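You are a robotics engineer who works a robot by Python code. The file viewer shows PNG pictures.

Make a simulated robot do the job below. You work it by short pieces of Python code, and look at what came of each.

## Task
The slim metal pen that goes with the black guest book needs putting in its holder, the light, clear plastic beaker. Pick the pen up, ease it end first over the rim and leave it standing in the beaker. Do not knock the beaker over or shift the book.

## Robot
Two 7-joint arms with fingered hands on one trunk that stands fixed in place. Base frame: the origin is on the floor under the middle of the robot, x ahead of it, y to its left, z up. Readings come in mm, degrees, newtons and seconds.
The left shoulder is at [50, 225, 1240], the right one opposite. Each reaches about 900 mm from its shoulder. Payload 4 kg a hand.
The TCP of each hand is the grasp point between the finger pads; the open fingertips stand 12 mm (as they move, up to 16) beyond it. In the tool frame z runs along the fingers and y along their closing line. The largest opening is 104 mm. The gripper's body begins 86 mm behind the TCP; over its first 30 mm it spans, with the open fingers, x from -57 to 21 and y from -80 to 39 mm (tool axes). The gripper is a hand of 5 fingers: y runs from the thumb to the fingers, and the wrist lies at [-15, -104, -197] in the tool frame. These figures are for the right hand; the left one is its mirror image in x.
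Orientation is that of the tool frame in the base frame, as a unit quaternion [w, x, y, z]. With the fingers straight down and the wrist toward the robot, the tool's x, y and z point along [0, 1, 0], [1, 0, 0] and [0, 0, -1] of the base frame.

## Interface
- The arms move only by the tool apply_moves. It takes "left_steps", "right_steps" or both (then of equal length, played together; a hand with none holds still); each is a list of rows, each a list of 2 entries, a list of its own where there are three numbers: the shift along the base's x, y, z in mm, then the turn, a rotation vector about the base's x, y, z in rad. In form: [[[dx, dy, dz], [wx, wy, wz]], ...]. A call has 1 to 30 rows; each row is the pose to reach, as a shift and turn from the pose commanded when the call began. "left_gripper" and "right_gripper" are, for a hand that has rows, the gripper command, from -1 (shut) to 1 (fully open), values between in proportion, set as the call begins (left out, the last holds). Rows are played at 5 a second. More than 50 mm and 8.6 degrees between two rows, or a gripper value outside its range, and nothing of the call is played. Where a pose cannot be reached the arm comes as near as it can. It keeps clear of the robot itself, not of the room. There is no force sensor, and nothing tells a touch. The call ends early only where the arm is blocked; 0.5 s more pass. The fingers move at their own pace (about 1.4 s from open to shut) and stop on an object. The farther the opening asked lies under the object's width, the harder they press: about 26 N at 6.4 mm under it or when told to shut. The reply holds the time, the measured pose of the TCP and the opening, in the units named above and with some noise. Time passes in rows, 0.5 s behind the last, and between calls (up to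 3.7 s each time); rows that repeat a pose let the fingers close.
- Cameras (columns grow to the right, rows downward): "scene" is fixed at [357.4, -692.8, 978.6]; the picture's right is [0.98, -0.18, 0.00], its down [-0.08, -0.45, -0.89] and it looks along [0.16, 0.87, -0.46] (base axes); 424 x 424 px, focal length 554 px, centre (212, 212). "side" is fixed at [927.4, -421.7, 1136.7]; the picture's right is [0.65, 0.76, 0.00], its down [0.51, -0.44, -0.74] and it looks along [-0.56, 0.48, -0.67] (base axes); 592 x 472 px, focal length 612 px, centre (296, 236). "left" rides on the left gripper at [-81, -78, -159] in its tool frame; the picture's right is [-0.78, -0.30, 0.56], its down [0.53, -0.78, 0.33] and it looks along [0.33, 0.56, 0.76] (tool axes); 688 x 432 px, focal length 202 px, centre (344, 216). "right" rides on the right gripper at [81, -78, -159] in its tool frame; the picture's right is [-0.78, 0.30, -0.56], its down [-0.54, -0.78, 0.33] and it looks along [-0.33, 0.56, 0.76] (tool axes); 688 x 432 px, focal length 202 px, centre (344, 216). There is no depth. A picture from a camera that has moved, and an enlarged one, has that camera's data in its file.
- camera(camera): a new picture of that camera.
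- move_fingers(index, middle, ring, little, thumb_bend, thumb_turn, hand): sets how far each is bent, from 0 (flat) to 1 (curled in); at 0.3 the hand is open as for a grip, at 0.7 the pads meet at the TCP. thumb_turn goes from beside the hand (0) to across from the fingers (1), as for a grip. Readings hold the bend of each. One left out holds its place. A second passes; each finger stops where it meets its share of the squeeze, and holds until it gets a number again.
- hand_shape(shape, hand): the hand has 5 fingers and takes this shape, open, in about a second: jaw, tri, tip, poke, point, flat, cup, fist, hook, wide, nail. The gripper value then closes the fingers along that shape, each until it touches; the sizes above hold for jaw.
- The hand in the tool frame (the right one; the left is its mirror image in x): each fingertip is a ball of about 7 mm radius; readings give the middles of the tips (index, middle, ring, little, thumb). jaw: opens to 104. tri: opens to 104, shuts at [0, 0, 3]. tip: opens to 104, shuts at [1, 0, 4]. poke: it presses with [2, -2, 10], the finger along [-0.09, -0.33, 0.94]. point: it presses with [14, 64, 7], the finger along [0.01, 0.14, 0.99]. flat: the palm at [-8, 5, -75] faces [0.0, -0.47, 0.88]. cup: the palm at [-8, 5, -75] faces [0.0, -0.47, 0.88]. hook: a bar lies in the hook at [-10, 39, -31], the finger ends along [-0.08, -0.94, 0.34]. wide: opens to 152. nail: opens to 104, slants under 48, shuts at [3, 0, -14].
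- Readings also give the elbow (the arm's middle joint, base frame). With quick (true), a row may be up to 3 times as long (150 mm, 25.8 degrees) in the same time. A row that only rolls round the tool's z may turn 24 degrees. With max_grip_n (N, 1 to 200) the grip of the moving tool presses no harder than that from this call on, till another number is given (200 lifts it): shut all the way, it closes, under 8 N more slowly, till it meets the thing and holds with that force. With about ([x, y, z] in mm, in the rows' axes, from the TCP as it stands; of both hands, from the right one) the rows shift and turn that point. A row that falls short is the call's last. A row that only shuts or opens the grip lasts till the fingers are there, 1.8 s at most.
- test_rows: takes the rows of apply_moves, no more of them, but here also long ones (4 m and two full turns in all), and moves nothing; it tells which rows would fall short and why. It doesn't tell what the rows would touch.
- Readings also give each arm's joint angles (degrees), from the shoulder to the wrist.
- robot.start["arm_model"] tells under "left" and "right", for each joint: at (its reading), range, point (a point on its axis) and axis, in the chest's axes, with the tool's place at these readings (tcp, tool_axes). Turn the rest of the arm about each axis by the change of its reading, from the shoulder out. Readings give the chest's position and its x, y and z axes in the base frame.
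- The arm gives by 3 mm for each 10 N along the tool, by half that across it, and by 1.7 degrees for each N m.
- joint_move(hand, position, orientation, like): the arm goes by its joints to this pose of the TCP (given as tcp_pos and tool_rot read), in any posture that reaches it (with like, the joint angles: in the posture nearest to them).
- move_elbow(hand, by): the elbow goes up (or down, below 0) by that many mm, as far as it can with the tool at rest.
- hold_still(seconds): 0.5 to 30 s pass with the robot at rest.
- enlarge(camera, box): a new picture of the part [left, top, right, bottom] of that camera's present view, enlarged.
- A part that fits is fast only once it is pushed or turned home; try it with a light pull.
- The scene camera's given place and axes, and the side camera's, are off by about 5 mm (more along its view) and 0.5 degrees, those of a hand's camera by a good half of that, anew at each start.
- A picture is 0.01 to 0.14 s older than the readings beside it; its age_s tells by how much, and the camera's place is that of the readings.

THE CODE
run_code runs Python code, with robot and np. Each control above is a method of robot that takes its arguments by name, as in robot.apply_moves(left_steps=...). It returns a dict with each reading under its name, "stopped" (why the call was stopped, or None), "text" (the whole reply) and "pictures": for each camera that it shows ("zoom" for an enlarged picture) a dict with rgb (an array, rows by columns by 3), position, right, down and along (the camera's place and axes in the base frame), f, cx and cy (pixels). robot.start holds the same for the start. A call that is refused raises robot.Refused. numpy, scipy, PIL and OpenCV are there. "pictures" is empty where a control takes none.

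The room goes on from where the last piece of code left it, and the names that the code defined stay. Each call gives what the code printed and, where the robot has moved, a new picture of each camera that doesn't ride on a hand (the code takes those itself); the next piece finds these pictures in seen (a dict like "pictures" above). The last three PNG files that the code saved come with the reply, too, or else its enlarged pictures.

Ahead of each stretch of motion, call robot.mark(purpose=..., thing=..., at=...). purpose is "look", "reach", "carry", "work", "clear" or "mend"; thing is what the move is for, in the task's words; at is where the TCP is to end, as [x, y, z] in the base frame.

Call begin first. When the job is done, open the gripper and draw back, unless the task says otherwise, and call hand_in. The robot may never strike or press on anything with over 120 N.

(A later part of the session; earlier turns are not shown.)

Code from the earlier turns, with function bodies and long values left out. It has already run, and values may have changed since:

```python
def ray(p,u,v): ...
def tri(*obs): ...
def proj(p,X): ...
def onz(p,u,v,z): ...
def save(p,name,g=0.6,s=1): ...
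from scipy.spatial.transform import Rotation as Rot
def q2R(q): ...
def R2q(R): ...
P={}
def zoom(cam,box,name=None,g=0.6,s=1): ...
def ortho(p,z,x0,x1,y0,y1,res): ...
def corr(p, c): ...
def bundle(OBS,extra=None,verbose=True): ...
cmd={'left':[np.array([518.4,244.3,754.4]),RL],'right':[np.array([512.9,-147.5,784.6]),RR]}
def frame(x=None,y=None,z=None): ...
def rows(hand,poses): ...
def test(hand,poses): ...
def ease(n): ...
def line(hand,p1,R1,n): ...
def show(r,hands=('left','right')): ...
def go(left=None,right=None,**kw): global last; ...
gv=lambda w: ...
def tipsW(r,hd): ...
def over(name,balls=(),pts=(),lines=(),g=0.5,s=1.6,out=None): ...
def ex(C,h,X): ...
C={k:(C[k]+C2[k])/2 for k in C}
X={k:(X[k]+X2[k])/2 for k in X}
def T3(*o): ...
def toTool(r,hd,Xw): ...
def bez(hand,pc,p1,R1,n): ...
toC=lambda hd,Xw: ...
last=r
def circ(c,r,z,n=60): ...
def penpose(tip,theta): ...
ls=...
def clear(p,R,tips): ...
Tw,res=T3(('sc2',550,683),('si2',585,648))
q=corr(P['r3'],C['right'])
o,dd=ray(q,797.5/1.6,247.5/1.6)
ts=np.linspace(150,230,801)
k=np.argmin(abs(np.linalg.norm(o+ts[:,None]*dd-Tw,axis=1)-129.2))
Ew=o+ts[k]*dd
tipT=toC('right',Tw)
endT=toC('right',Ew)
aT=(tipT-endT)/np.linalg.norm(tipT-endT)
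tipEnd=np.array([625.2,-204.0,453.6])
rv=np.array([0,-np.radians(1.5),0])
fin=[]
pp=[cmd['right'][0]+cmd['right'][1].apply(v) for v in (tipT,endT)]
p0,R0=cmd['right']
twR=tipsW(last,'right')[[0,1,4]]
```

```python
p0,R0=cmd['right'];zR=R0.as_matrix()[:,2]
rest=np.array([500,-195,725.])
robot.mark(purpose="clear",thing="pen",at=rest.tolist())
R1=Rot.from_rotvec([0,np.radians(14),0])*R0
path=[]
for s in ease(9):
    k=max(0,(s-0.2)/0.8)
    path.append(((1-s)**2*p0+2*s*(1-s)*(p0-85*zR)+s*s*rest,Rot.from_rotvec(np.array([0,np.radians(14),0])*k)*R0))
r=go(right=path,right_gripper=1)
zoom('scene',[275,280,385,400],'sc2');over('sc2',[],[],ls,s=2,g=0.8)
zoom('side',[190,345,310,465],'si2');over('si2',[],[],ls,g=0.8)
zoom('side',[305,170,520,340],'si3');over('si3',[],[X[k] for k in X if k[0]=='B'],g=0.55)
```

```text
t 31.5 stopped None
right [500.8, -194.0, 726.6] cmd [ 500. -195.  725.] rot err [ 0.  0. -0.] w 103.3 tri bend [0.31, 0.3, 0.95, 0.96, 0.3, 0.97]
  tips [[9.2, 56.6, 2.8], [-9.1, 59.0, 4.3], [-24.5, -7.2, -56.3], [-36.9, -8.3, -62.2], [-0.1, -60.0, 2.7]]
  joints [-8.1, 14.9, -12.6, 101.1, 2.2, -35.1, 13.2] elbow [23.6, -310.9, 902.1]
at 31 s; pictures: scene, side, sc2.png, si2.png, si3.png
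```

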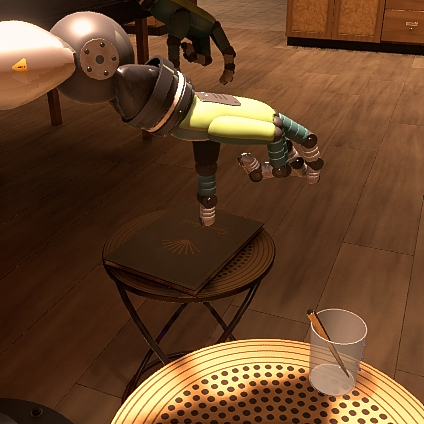

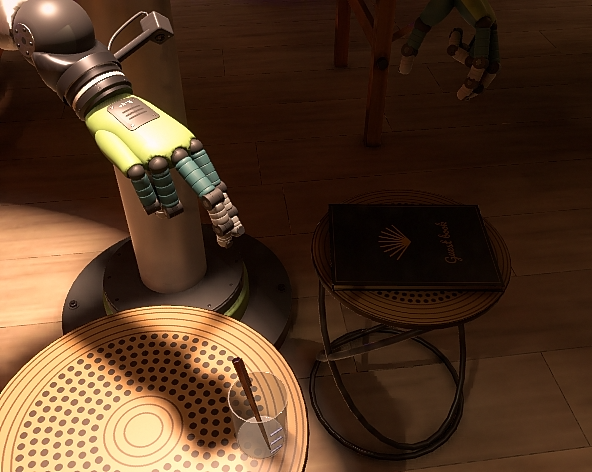

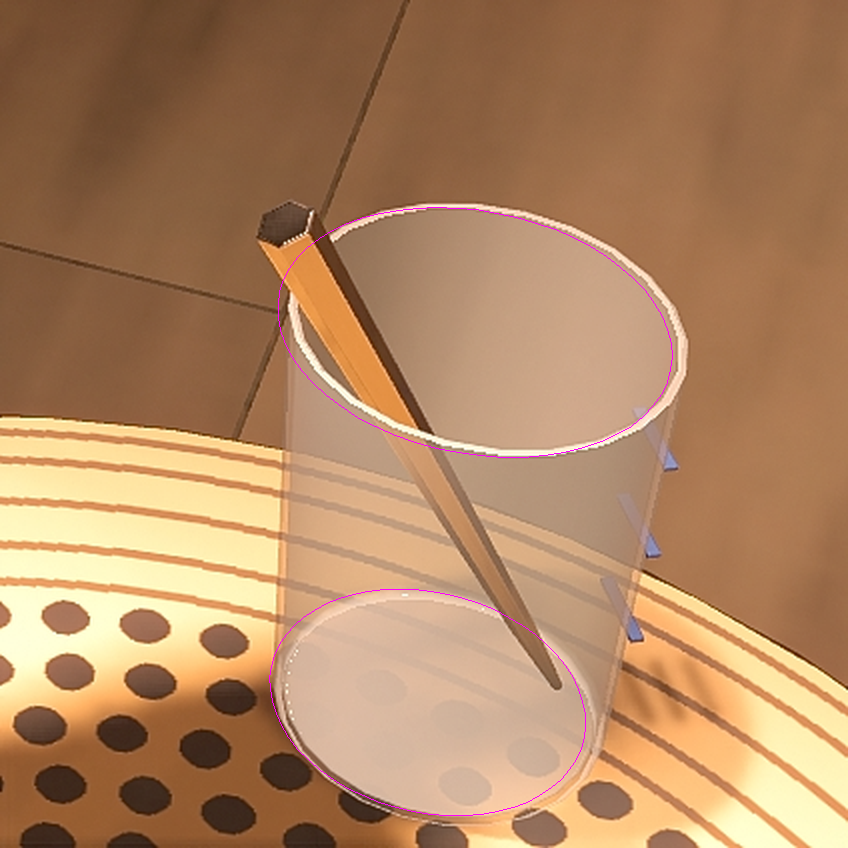

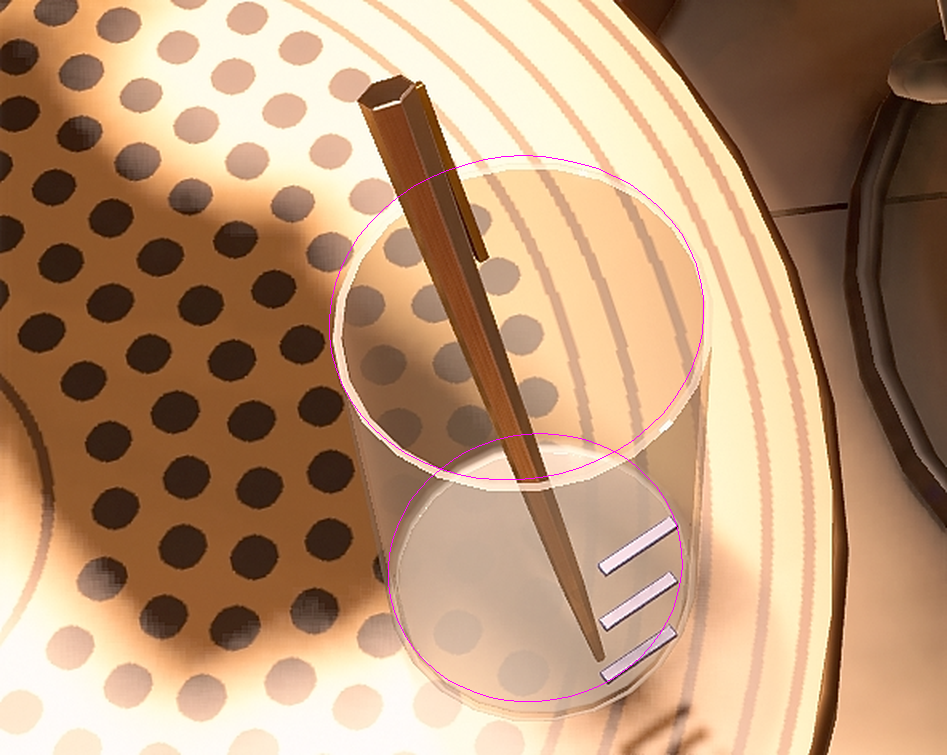

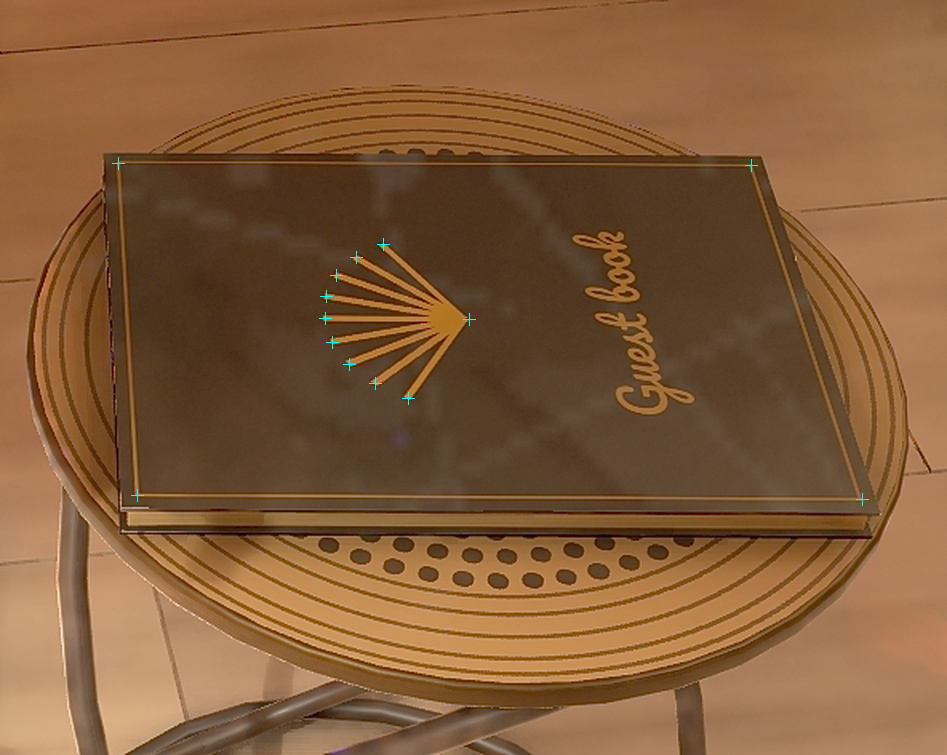

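Request:
hand_in()

```text
Handed in.
```

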